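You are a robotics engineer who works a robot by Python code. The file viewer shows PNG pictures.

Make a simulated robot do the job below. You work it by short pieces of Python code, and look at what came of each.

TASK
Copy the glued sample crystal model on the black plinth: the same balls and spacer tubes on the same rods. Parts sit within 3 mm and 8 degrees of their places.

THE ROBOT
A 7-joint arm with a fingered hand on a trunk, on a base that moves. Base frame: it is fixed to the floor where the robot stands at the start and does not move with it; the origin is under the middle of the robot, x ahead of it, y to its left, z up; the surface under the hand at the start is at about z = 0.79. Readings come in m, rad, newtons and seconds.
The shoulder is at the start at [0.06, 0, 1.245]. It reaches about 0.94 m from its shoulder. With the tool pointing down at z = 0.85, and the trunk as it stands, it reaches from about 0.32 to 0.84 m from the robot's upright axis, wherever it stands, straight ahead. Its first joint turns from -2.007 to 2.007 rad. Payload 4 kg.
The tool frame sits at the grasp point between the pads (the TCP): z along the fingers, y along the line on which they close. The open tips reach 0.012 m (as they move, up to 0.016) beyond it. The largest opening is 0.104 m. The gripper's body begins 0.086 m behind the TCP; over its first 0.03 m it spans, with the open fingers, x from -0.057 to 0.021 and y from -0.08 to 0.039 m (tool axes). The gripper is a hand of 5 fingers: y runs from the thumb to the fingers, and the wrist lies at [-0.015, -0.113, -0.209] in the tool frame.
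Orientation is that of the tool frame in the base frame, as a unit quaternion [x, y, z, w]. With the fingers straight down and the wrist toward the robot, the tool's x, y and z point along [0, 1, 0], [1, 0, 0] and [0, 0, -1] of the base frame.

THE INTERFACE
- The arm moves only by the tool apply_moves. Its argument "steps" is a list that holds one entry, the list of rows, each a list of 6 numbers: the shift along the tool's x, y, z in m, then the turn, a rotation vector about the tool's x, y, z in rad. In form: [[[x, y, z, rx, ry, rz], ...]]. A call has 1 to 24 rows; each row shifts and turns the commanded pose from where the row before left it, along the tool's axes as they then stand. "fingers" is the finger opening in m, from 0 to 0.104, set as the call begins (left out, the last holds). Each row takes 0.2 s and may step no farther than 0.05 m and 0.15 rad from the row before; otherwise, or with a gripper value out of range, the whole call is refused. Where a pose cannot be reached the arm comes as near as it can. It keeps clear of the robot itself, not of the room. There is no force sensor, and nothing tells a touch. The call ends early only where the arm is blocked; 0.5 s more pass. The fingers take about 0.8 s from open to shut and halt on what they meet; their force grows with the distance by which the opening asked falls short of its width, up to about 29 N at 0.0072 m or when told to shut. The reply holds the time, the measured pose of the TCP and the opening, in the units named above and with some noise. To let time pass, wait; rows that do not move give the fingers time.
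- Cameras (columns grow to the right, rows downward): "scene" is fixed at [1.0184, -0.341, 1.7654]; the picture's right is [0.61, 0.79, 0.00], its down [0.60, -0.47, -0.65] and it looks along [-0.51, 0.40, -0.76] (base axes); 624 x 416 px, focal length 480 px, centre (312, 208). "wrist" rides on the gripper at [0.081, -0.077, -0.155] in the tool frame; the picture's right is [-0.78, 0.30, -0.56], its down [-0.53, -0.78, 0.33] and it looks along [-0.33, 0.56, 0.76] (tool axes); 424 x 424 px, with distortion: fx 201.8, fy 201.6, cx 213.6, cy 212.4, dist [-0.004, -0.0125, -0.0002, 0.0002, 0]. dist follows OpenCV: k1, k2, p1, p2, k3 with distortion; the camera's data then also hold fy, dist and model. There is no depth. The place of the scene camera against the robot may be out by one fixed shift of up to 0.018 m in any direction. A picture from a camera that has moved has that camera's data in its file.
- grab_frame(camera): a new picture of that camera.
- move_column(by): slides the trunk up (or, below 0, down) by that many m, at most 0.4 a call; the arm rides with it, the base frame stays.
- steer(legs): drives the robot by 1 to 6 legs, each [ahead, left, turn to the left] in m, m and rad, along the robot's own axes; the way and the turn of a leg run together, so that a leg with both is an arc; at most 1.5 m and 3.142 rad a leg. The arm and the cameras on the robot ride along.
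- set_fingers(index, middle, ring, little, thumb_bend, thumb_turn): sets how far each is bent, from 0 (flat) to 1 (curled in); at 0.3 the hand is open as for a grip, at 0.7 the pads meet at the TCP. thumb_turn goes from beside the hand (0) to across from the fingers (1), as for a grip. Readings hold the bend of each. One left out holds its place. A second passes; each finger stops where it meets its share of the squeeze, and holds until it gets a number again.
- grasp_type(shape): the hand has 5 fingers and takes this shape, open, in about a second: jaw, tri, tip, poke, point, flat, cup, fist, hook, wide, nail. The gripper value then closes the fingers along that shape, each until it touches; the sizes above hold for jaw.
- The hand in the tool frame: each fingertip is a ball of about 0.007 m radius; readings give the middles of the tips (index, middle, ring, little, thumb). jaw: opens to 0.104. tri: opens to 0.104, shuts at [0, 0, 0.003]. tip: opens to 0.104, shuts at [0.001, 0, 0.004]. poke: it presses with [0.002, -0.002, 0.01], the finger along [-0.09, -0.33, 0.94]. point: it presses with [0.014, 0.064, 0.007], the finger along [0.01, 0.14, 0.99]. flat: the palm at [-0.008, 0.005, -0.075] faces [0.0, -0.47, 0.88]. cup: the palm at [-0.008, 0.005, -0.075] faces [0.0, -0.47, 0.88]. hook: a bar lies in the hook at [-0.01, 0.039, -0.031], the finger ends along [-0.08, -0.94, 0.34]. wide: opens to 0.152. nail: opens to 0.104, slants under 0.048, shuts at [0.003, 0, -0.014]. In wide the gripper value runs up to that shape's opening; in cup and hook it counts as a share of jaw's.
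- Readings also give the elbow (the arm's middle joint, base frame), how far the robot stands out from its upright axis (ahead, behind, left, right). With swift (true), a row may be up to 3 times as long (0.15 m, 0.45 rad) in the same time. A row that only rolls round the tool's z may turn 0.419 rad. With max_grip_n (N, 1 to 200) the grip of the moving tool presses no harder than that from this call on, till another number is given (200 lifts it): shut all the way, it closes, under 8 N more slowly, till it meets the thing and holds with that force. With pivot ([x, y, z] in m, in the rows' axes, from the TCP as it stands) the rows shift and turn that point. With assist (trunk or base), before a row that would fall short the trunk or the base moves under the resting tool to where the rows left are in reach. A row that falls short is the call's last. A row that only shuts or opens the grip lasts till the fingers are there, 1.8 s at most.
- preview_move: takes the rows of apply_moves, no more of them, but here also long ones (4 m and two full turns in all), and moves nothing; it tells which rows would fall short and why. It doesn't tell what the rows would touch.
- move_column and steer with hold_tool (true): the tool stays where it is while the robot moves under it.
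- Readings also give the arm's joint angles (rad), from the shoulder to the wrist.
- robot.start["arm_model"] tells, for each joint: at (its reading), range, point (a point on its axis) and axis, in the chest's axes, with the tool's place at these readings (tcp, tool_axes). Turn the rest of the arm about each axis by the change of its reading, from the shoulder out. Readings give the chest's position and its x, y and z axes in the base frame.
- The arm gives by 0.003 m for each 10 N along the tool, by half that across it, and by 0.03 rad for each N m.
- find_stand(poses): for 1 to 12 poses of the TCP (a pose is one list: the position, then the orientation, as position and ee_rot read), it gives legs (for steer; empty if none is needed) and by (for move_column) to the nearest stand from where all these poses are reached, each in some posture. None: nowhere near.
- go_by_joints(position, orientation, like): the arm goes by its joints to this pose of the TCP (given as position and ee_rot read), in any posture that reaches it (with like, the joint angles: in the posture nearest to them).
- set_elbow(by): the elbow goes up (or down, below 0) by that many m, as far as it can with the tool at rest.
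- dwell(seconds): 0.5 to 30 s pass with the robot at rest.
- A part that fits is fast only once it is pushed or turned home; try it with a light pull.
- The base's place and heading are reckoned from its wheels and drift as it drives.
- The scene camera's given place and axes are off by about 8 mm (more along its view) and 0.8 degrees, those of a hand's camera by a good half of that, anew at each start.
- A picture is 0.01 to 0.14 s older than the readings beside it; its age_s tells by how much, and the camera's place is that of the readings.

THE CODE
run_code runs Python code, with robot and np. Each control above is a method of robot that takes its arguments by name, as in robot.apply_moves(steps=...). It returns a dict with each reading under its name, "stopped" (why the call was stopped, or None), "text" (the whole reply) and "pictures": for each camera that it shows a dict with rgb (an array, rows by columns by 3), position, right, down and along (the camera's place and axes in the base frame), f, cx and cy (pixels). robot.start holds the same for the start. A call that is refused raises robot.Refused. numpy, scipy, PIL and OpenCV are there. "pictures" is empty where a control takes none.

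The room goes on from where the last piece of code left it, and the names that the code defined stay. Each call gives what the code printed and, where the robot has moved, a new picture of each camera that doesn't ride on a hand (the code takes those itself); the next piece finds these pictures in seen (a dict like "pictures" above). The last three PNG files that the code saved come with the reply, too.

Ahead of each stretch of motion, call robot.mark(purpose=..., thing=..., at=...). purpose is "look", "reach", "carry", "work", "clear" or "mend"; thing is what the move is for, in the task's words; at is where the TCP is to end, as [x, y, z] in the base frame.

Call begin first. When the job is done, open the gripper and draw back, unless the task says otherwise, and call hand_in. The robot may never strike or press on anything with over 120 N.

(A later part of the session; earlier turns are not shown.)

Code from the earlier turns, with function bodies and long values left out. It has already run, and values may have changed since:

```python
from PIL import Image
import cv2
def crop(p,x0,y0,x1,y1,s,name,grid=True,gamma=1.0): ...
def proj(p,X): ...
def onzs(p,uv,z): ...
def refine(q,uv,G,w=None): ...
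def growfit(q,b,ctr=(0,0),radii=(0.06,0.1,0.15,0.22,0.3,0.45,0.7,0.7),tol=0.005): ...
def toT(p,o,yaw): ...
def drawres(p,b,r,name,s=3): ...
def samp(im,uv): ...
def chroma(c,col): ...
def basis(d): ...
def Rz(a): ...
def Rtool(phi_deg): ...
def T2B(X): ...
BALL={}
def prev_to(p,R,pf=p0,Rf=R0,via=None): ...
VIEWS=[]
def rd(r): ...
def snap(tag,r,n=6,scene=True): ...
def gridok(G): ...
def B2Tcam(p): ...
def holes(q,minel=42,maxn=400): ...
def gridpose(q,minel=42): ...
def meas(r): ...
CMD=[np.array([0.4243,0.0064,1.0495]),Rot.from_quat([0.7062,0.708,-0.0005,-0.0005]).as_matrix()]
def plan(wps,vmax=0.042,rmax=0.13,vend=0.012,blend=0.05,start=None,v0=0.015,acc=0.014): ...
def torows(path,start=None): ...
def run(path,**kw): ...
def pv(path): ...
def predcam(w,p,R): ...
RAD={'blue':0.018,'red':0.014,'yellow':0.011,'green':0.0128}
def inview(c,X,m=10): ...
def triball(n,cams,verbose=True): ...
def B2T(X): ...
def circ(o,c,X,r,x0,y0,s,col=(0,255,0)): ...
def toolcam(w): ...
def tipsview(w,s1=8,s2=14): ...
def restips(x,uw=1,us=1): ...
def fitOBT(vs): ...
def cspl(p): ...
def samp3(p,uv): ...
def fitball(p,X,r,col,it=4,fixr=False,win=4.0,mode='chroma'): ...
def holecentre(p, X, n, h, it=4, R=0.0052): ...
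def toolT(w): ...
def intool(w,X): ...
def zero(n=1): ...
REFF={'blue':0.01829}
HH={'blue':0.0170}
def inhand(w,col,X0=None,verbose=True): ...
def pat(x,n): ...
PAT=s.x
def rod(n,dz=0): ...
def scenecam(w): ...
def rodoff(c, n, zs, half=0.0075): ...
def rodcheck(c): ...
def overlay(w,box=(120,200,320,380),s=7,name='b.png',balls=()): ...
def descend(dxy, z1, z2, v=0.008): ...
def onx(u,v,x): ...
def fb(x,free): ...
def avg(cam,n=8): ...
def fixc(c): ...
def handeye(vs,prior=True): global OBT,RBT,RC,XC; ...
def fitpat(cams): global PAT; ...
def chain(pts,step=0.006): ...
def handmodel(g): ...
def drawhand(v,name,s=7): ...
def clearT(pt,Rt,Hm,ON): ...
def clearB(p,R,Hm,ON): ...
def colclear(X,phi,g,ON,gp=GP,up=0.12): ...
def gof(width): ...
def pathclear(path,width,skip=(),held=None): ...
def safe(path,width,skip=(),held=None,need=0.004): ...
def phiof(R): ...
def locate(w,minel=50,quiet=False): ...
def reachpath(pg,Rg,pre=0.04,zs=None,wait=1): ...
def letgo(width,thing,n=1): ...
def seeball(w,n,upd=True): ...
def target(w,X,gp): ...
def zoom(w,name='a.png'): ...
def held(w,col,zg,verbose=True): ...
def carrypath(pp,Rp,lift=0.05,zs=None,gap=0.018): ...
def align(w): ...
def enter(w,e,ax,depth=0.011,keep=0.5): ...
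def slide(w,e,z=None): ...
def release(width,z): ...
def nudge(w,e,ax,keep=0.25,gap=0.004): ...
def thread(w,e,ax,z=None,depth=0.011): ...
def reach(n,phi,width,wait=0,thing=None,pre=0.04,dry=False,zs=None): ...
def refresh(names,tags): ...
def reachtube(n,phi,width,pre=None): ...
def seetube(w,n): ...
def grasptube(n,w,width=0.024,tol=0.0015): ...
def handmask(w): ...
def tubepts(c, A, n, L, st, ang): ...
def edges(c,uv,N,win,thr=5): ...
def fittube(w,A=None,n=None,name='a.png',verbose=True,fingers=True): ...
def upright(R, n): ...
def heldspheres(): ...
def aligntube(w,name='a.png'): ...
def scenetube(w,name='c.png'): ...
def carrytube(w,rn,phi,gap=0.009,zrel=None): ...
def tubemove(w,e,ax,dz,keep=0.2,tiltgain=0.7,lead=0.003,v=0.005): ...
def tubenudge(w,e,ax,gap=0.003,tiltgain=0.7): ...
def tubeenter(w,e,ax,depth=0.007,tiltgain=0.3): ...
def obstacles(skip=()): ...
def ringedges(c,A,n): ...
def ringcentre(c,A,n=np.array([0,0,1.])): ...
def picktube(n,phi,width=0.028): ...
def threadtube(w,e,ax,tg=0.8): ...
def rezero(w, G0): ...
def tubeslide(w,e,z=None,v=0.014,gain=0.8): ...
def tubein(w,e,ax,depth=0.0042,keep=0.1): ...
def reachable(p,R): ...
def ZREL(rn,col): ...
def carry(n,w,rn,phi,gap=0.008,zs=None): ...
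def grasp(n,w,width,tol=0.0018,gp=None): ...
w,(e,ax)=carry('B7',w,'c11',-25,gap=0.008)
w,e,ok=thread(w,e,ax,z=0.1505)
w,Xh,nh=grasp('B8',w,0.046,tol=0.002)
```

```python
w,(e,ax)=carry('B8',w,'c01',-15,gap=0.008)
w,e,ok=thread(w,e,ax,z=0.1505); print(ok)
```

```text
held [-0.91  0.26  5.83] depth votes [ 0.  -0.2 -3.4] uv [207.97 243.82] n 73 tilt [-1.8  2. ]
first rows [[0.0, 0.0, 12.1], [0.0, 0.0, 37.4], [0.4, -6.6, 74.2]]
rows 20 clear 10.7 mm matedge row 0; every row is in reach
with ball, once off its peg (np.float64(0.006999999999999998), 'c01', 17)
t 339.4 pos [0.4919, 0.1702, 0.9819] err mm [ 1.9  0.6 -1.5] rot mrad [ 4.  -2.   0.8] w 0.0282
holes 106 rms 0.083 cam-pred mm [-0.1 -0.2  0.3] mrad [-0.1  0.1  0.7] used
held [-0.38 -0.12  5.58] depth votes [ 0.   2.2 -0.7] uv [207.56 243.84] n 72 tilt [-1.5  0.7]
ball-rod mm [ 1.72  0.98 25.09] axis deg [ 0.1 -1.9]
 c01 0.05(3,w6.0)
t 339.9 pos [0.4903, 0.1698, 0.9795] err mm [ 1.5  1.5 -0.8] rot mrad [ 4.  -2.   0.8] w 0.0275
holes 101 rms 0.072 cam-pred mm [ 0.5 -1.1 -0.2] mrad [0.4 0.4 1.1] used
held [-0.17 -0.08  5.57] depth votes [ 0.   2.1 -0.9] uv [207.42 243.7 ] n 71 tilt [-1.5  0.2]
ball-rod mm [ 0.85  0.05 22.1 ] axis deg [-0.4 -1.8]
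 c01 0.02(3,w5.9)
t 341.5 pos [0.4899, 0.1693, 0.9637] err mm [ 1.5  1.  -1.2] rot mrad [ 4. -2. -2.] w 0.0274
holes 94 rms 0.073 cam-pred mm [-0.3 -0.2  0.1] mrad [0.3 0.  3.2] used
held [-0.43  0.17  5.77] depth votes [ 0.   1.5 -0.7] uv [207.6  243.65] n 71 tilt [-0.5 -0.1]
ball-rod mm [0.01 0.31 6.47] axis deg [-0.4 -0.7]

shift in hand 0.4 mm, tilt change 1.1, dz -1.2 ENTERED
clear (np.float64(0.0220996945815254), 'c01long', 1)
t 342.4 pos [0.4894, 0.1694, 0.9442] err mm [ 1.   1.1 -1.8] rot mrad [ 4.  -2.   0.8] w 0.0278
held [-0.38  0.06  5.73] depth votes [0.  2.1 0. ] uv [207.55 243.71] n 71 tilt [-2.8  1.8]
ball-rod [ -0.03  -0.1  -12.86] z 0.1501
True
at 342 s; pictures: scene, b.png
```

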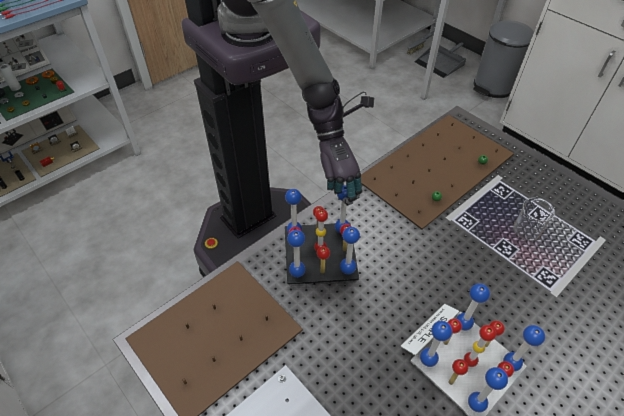

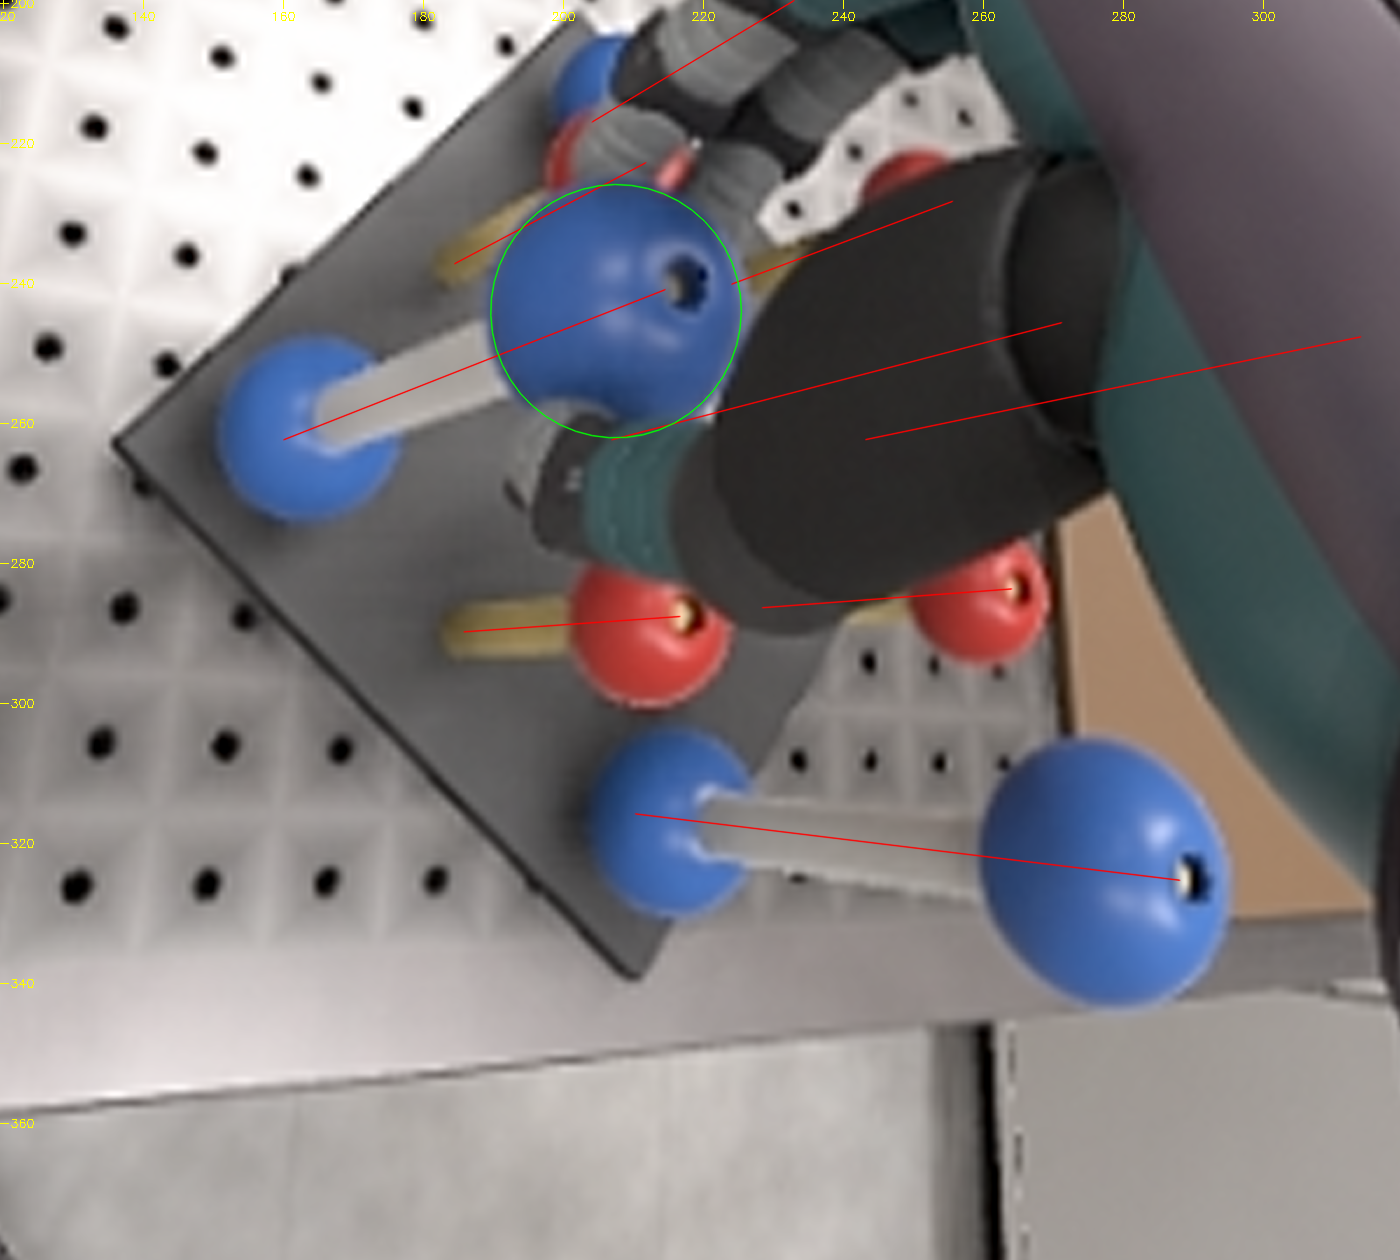

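```python
parts=[(c,'blue',z) for c in('c00','c01','c10','c11') for z in(0.0293,0.149)]+[('e%d'%i,'red',0.0889) for i in range(4)]+[('mid','red',0.0295),('mid','yellow',0.0889),('mid','red',0.149)]
PX=np.array([np.r_[pat(PAT,a),z] for a,b,z in parts]); m=handmask(w)
for p,phi in [((0.36,0.17,1.05),-15),((0.36,0.12,1.05),-15),((0.36,0.22,1.05),-30),((0.35,0.2,1.02),-35),((0.35,0.12,1.06),-25),((0.38,0.25,1.03),-40),((0.34,0.15,1.03),-30)]:
    c=predcam(w,np.array(p),Rtool(phi)); uv=proj(c,PX); ins=(uv>8).all(1)&(uv<416).all(1); hid=[m[int(np.clip(v*4,0,1695)),int(np.clip(u*4,0,1695))]>0 for u,v in uv]
    print(p,phi,'in',ins.sum(),'hidden',sum(hid),uv.min(0).round(),uv.max(0).round(),reachable(np.array(p),Rtool(phi)))
```

```text
(0.36, 0.17, 1.05) -15 in 15 hidden 5 [158. 156.] [254. 248.] True
(0.36, 0.12, 1.05) -15 in 15 hidden 4 [135. 144.] [236. 243.] True
(0.36, 0.22, 1.05) -30 in 15 hidden 2 [165. 144.] [254. 236.] True
(0.35, 0.2, 1.02) -35 in 15 hidden 3 [155. 122.] [250. 223.] True
(0.35, 0.12, 1.06) -25 in 15 hidden 0 [122. 133.] [222. 234.] True
(0.38, 0.25, 1.03) -40 in 15 hidden 4 [173. 136.] [259. 229.] True
(0.34, 0.15, 1.03) -30 in 15 hidden 1 [135. 119.] [235. 224.] True
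at 342 s; pictures: scene
```

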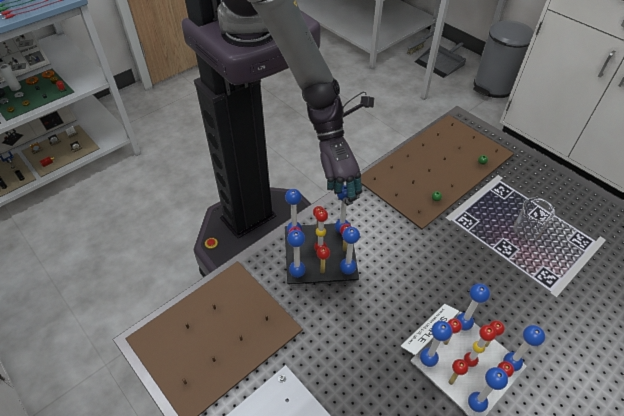

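```python
r=release(0.050,0.149)
pe=np.array([0.35,0.12,1.06]); path=plan([(CMD[0]+[0,0,0.085],CMD[1],0.04),(pe,Rtool(-25))],v0=0.012,vend=0.01)
print(pathclear(path,0.05)); safe(path,0.05,skip=['c01blue'],need=0.005)
robot.mark(purpose='clear',thing='crystal model',at=[float(x) for x in pe])
r=run(path); w=snap('final',r,n=12); locate(w)
crop(w,105,110,245,250,8,'a.png'); crop(w['scene'],270,170,400,300,7,'b.png'); crop(w['scene'],395,270,560,416,6,'c.png')
```

```text
t 344.0 pos [0.4889, 0.1695, 0.9441] err mm [ 0.5  1.2 -1.9] rot mrad [ 4.  -2.   0.8] w 0.0498
(np.float64(0.00819008268361546), 'c01blue', 0)
rows 8 clear 21.8 mm c01 row 0; every row is in reach
t 346.2 pos [0.3535, 0.1208, 1.0584] err mm [ 3.5  0.8 -1.6] rot mrad [ 3.8 -2.3 -2.8] w 0.0498
holes 78 rms 0.072 cam-pred mm [-1.   0.3 -0.8] mrad [-2.4 -0.3  1. ] used
at 346 s; pictures: scene, a.png, b.png, c.png
```

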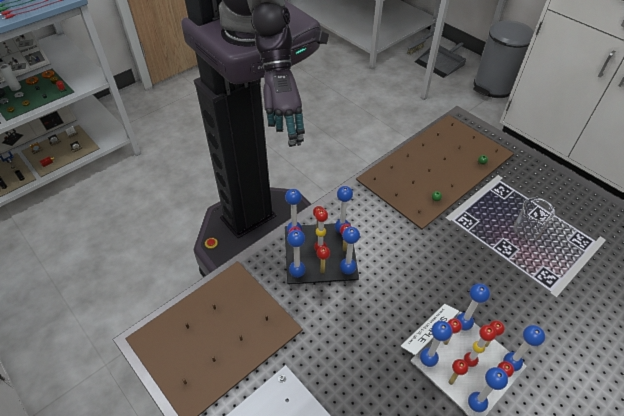

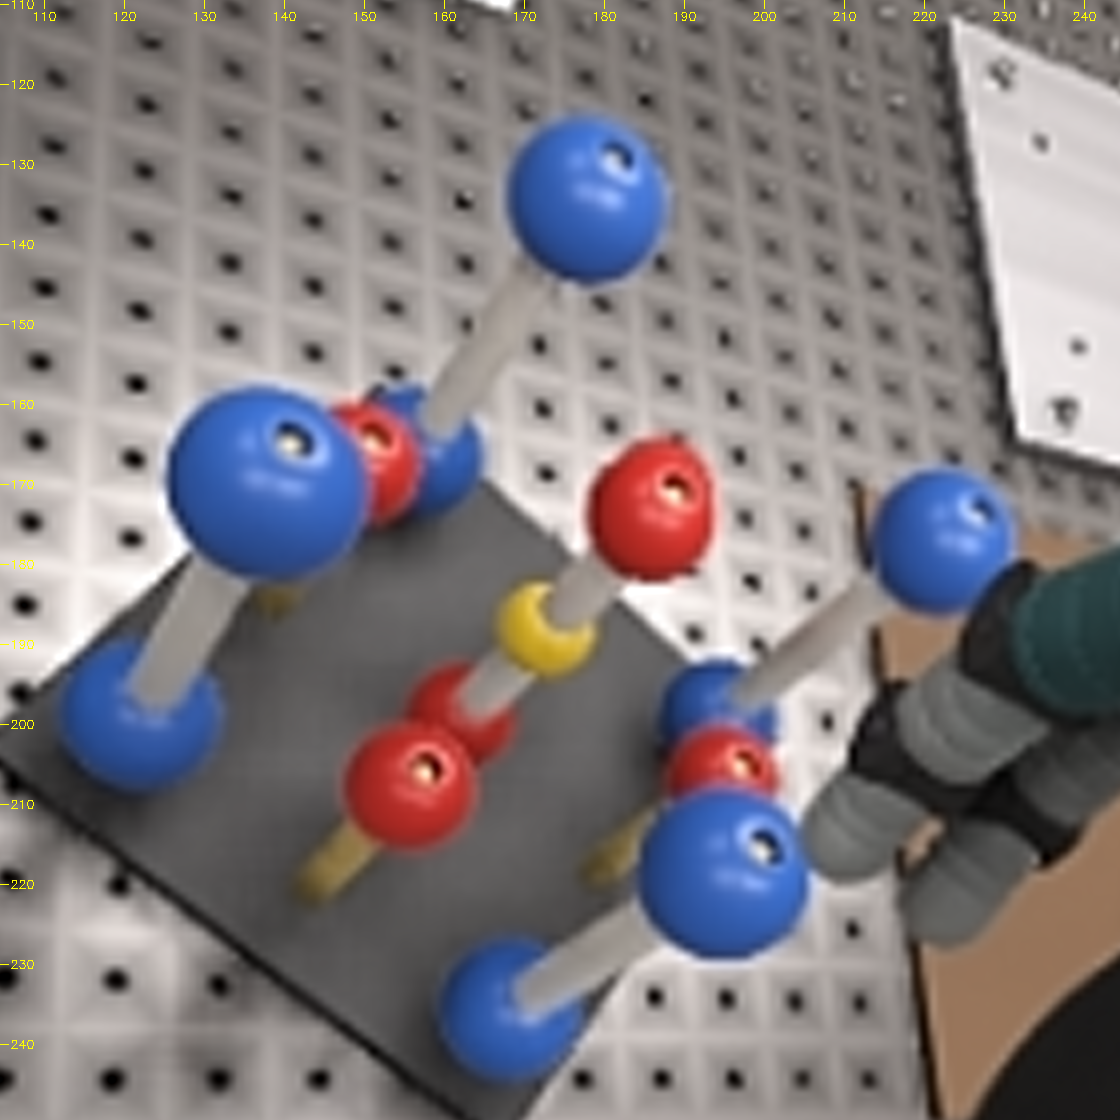

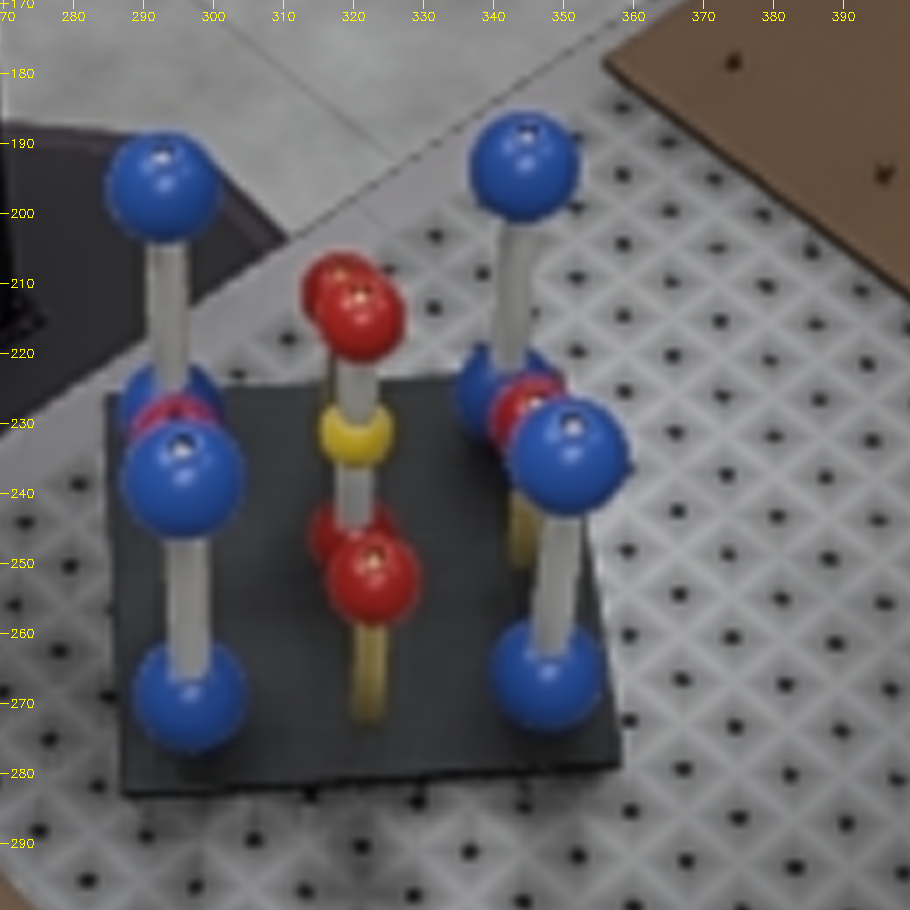

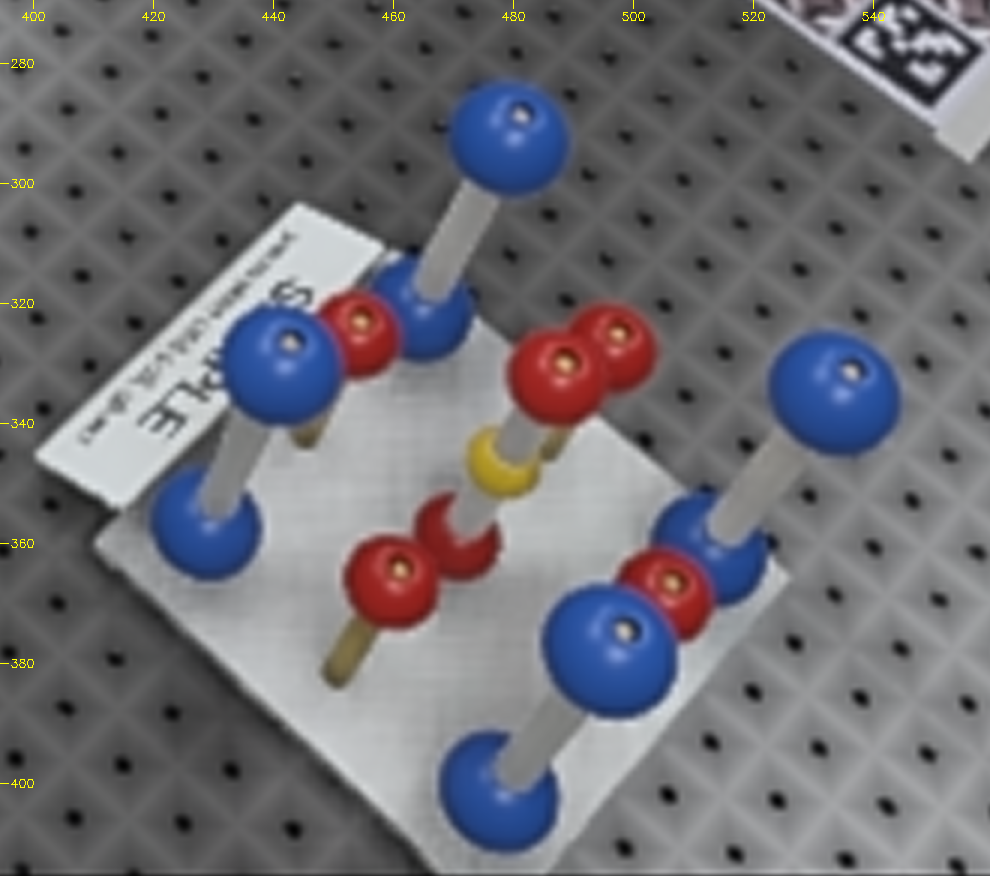

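```python
sc=scenecam(w)
cams=[('final',w['T']),('scene',sc)]
extra=[v['T'] for v in VIEWS if v['tag'] in('hover c01','down c01','down c11','hover c11','down mid','down c10') and v.get('grid')][-6:]
for a,col,z in parts:
    X=np.r_[pat(PAT,a),z]; s='%-4s %-6s want %.1f:'%(a,col,z*1000)
    for nm,c in cams:
        try:
            f=fitball(c,X,RAD[col],col); d=f['d']; o=c['position']; t=((X-o)[:2]@d[:2])/(d[:2]@d[:2]); Y=o+t*d
            s+='  %s z %.1f side %.1f (n%d)'%(nm,Y[2]*1000,np.linalg.norm((Y-X)[:2])*1000,f['n'])
        except Exception as ex: s+='  %s -'%nm
    print(s)
o=crop(w['T'],105,110,245,250,8,None); c=w['T']
for (a,col,z),X in zip(parts,PX):
    d=X-c['position']; d/=np.linalg.norm(d); u=np.cross(d,[0,0,1.]); u/=np.linalg.norm(u); v=np.cross(d,u)
    for th in np.arange(0,6.283,0.2): cv2.circle(o,tuple(((proj(c,X+RAD[col]*(np.cos(th)*u+np.sin(th)*v))[0]-[105,110]+.5)*8).astype(int)),2,(0,255,0),-1)
Image.fromarray(o).save('a.png')
I0=robot.start['pictures']['scene']['rgb'].astype(float); I1=w['scene']['rgb']; I1=I1*I0[300:400,560:620].mean()/I1[300:400,560:620].mean()
Image.fromarray(np.clip(np.concatenate([np.concatenate([I0,I1],1),np.concatenate([np.abs(I0-I1)*3,I1*0],1)],0),0,255).astype(np.uint8)).save('b.png')
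```

```text
c00  blue   want 29.3:  final z 29.1 side 0.4 (n77)  scene z 25.9 side 0.0 (n31)
c00  blue   want 149.0:  final z 148.5 side 0.4 (n85)  scene z 149.2 side 0.1 (n90)
c01  blue   want 29.3:  final z 29.6 side 0.2 (n76)  scene z 27.6 side 0.9 (n35)
c01  blue   want 149.0:  final z 148.4 side 0.4 (n90)  scene z 149.7 side 0.1 (n90)
c10  blue   want 29.3:  final z 29.3 side 0.3 (n44)  scene z 29.5 side 0.1 (n74)
c10  blue   want 149.0:  final z 148.8 side 0.1 (n79)  scene z 149.1 side 0.3 (n86)
c11  blue   want 29.3:  final z 29.8 side 0.0 (n40)  scene z 29.1 side 0.0 (n75)
c11  blue   want 149.0:  final z 148.9 side 0.5 (n90)  scene z 149.2 side 1.0 (n90)
e0   red    want 88.9:  final z 89.3 side 0.0 (n78)  scene z 77.0 side 6.8 (n60)
e1   red    want 88.9:  final z 88.6 side 0.2 (n45)  scene z 86.3 side 1.4 (n32)
e2   red    want 88.9:  final z 79.1 side 2.2 (n61)  scene z 90.4 side 0.0 (n68)
e3   red    want 88.9:  final z 88.6 side 0.4 (n53)  scene -
mid  red    want 29.5:  final z 30.2 side 0.2 (n60)  scene z 30.4 side 0.2 (n40)
mid  yellow want 88.9:  final z 90.0 side 0.3 (n72)  scene z 91.3 side 0.2 (n67)
mid  red    want 149.0:  final z 149.0 side 0.2 (n61)  scene z 149.2 side 0.1 (n62)
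at 346 s; pictures: a.png, b.png
```

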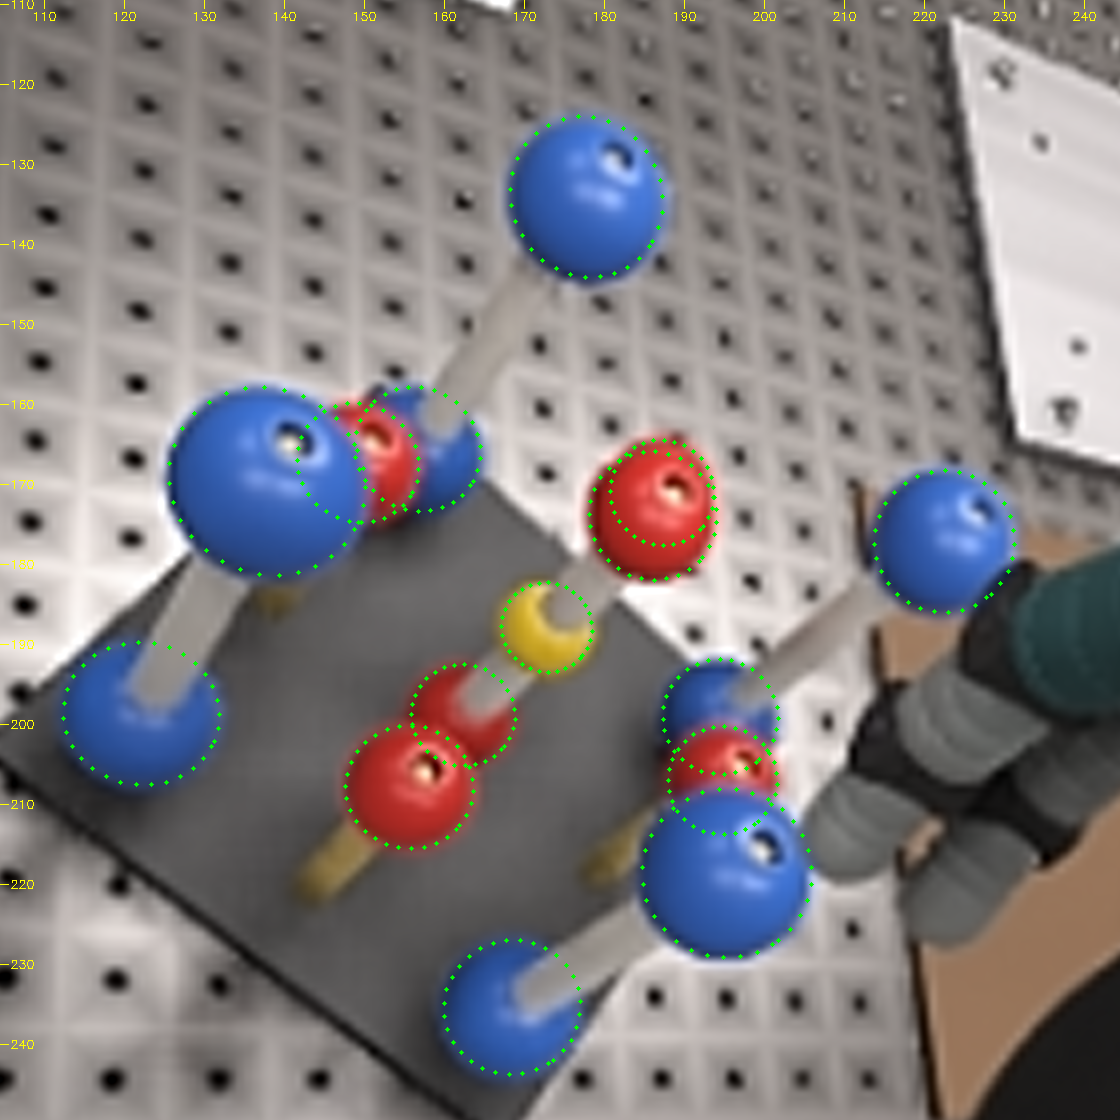

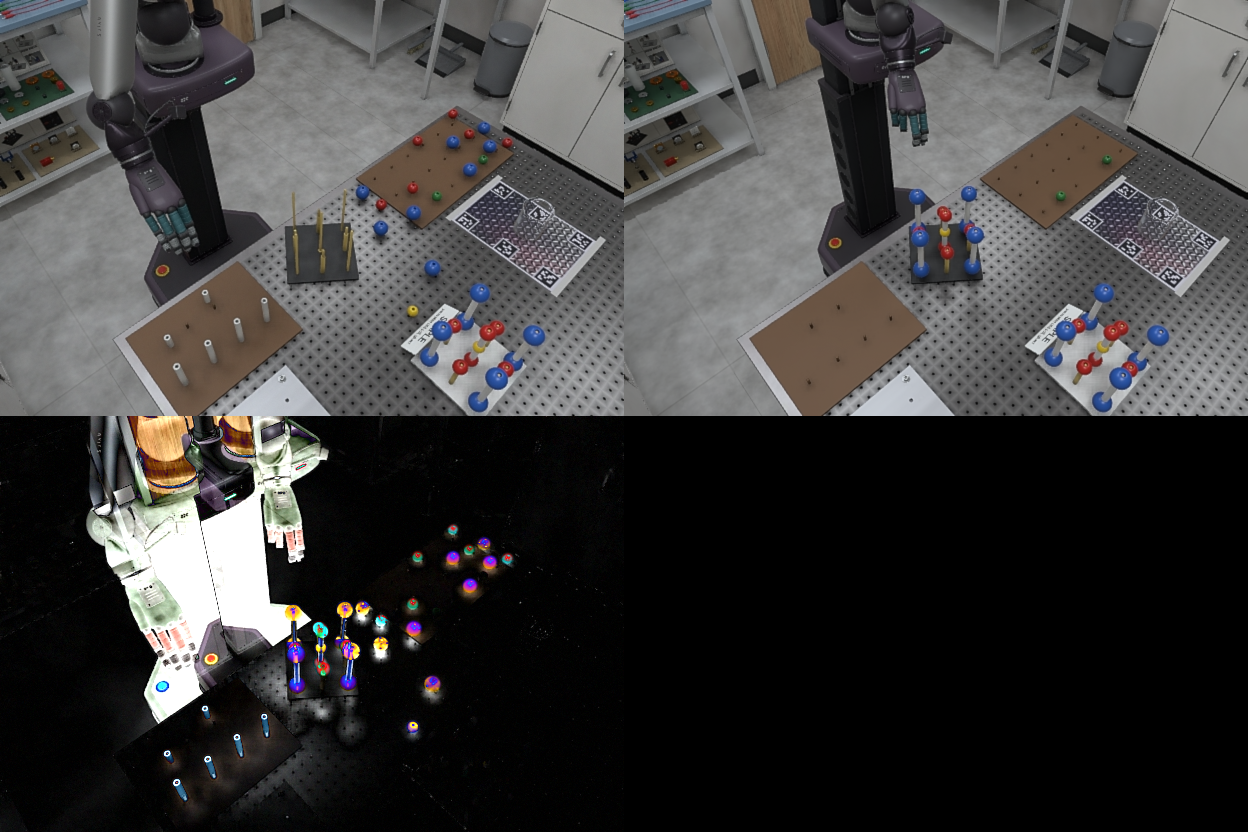

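Request:
hand_in()

```text
Handed in.
```

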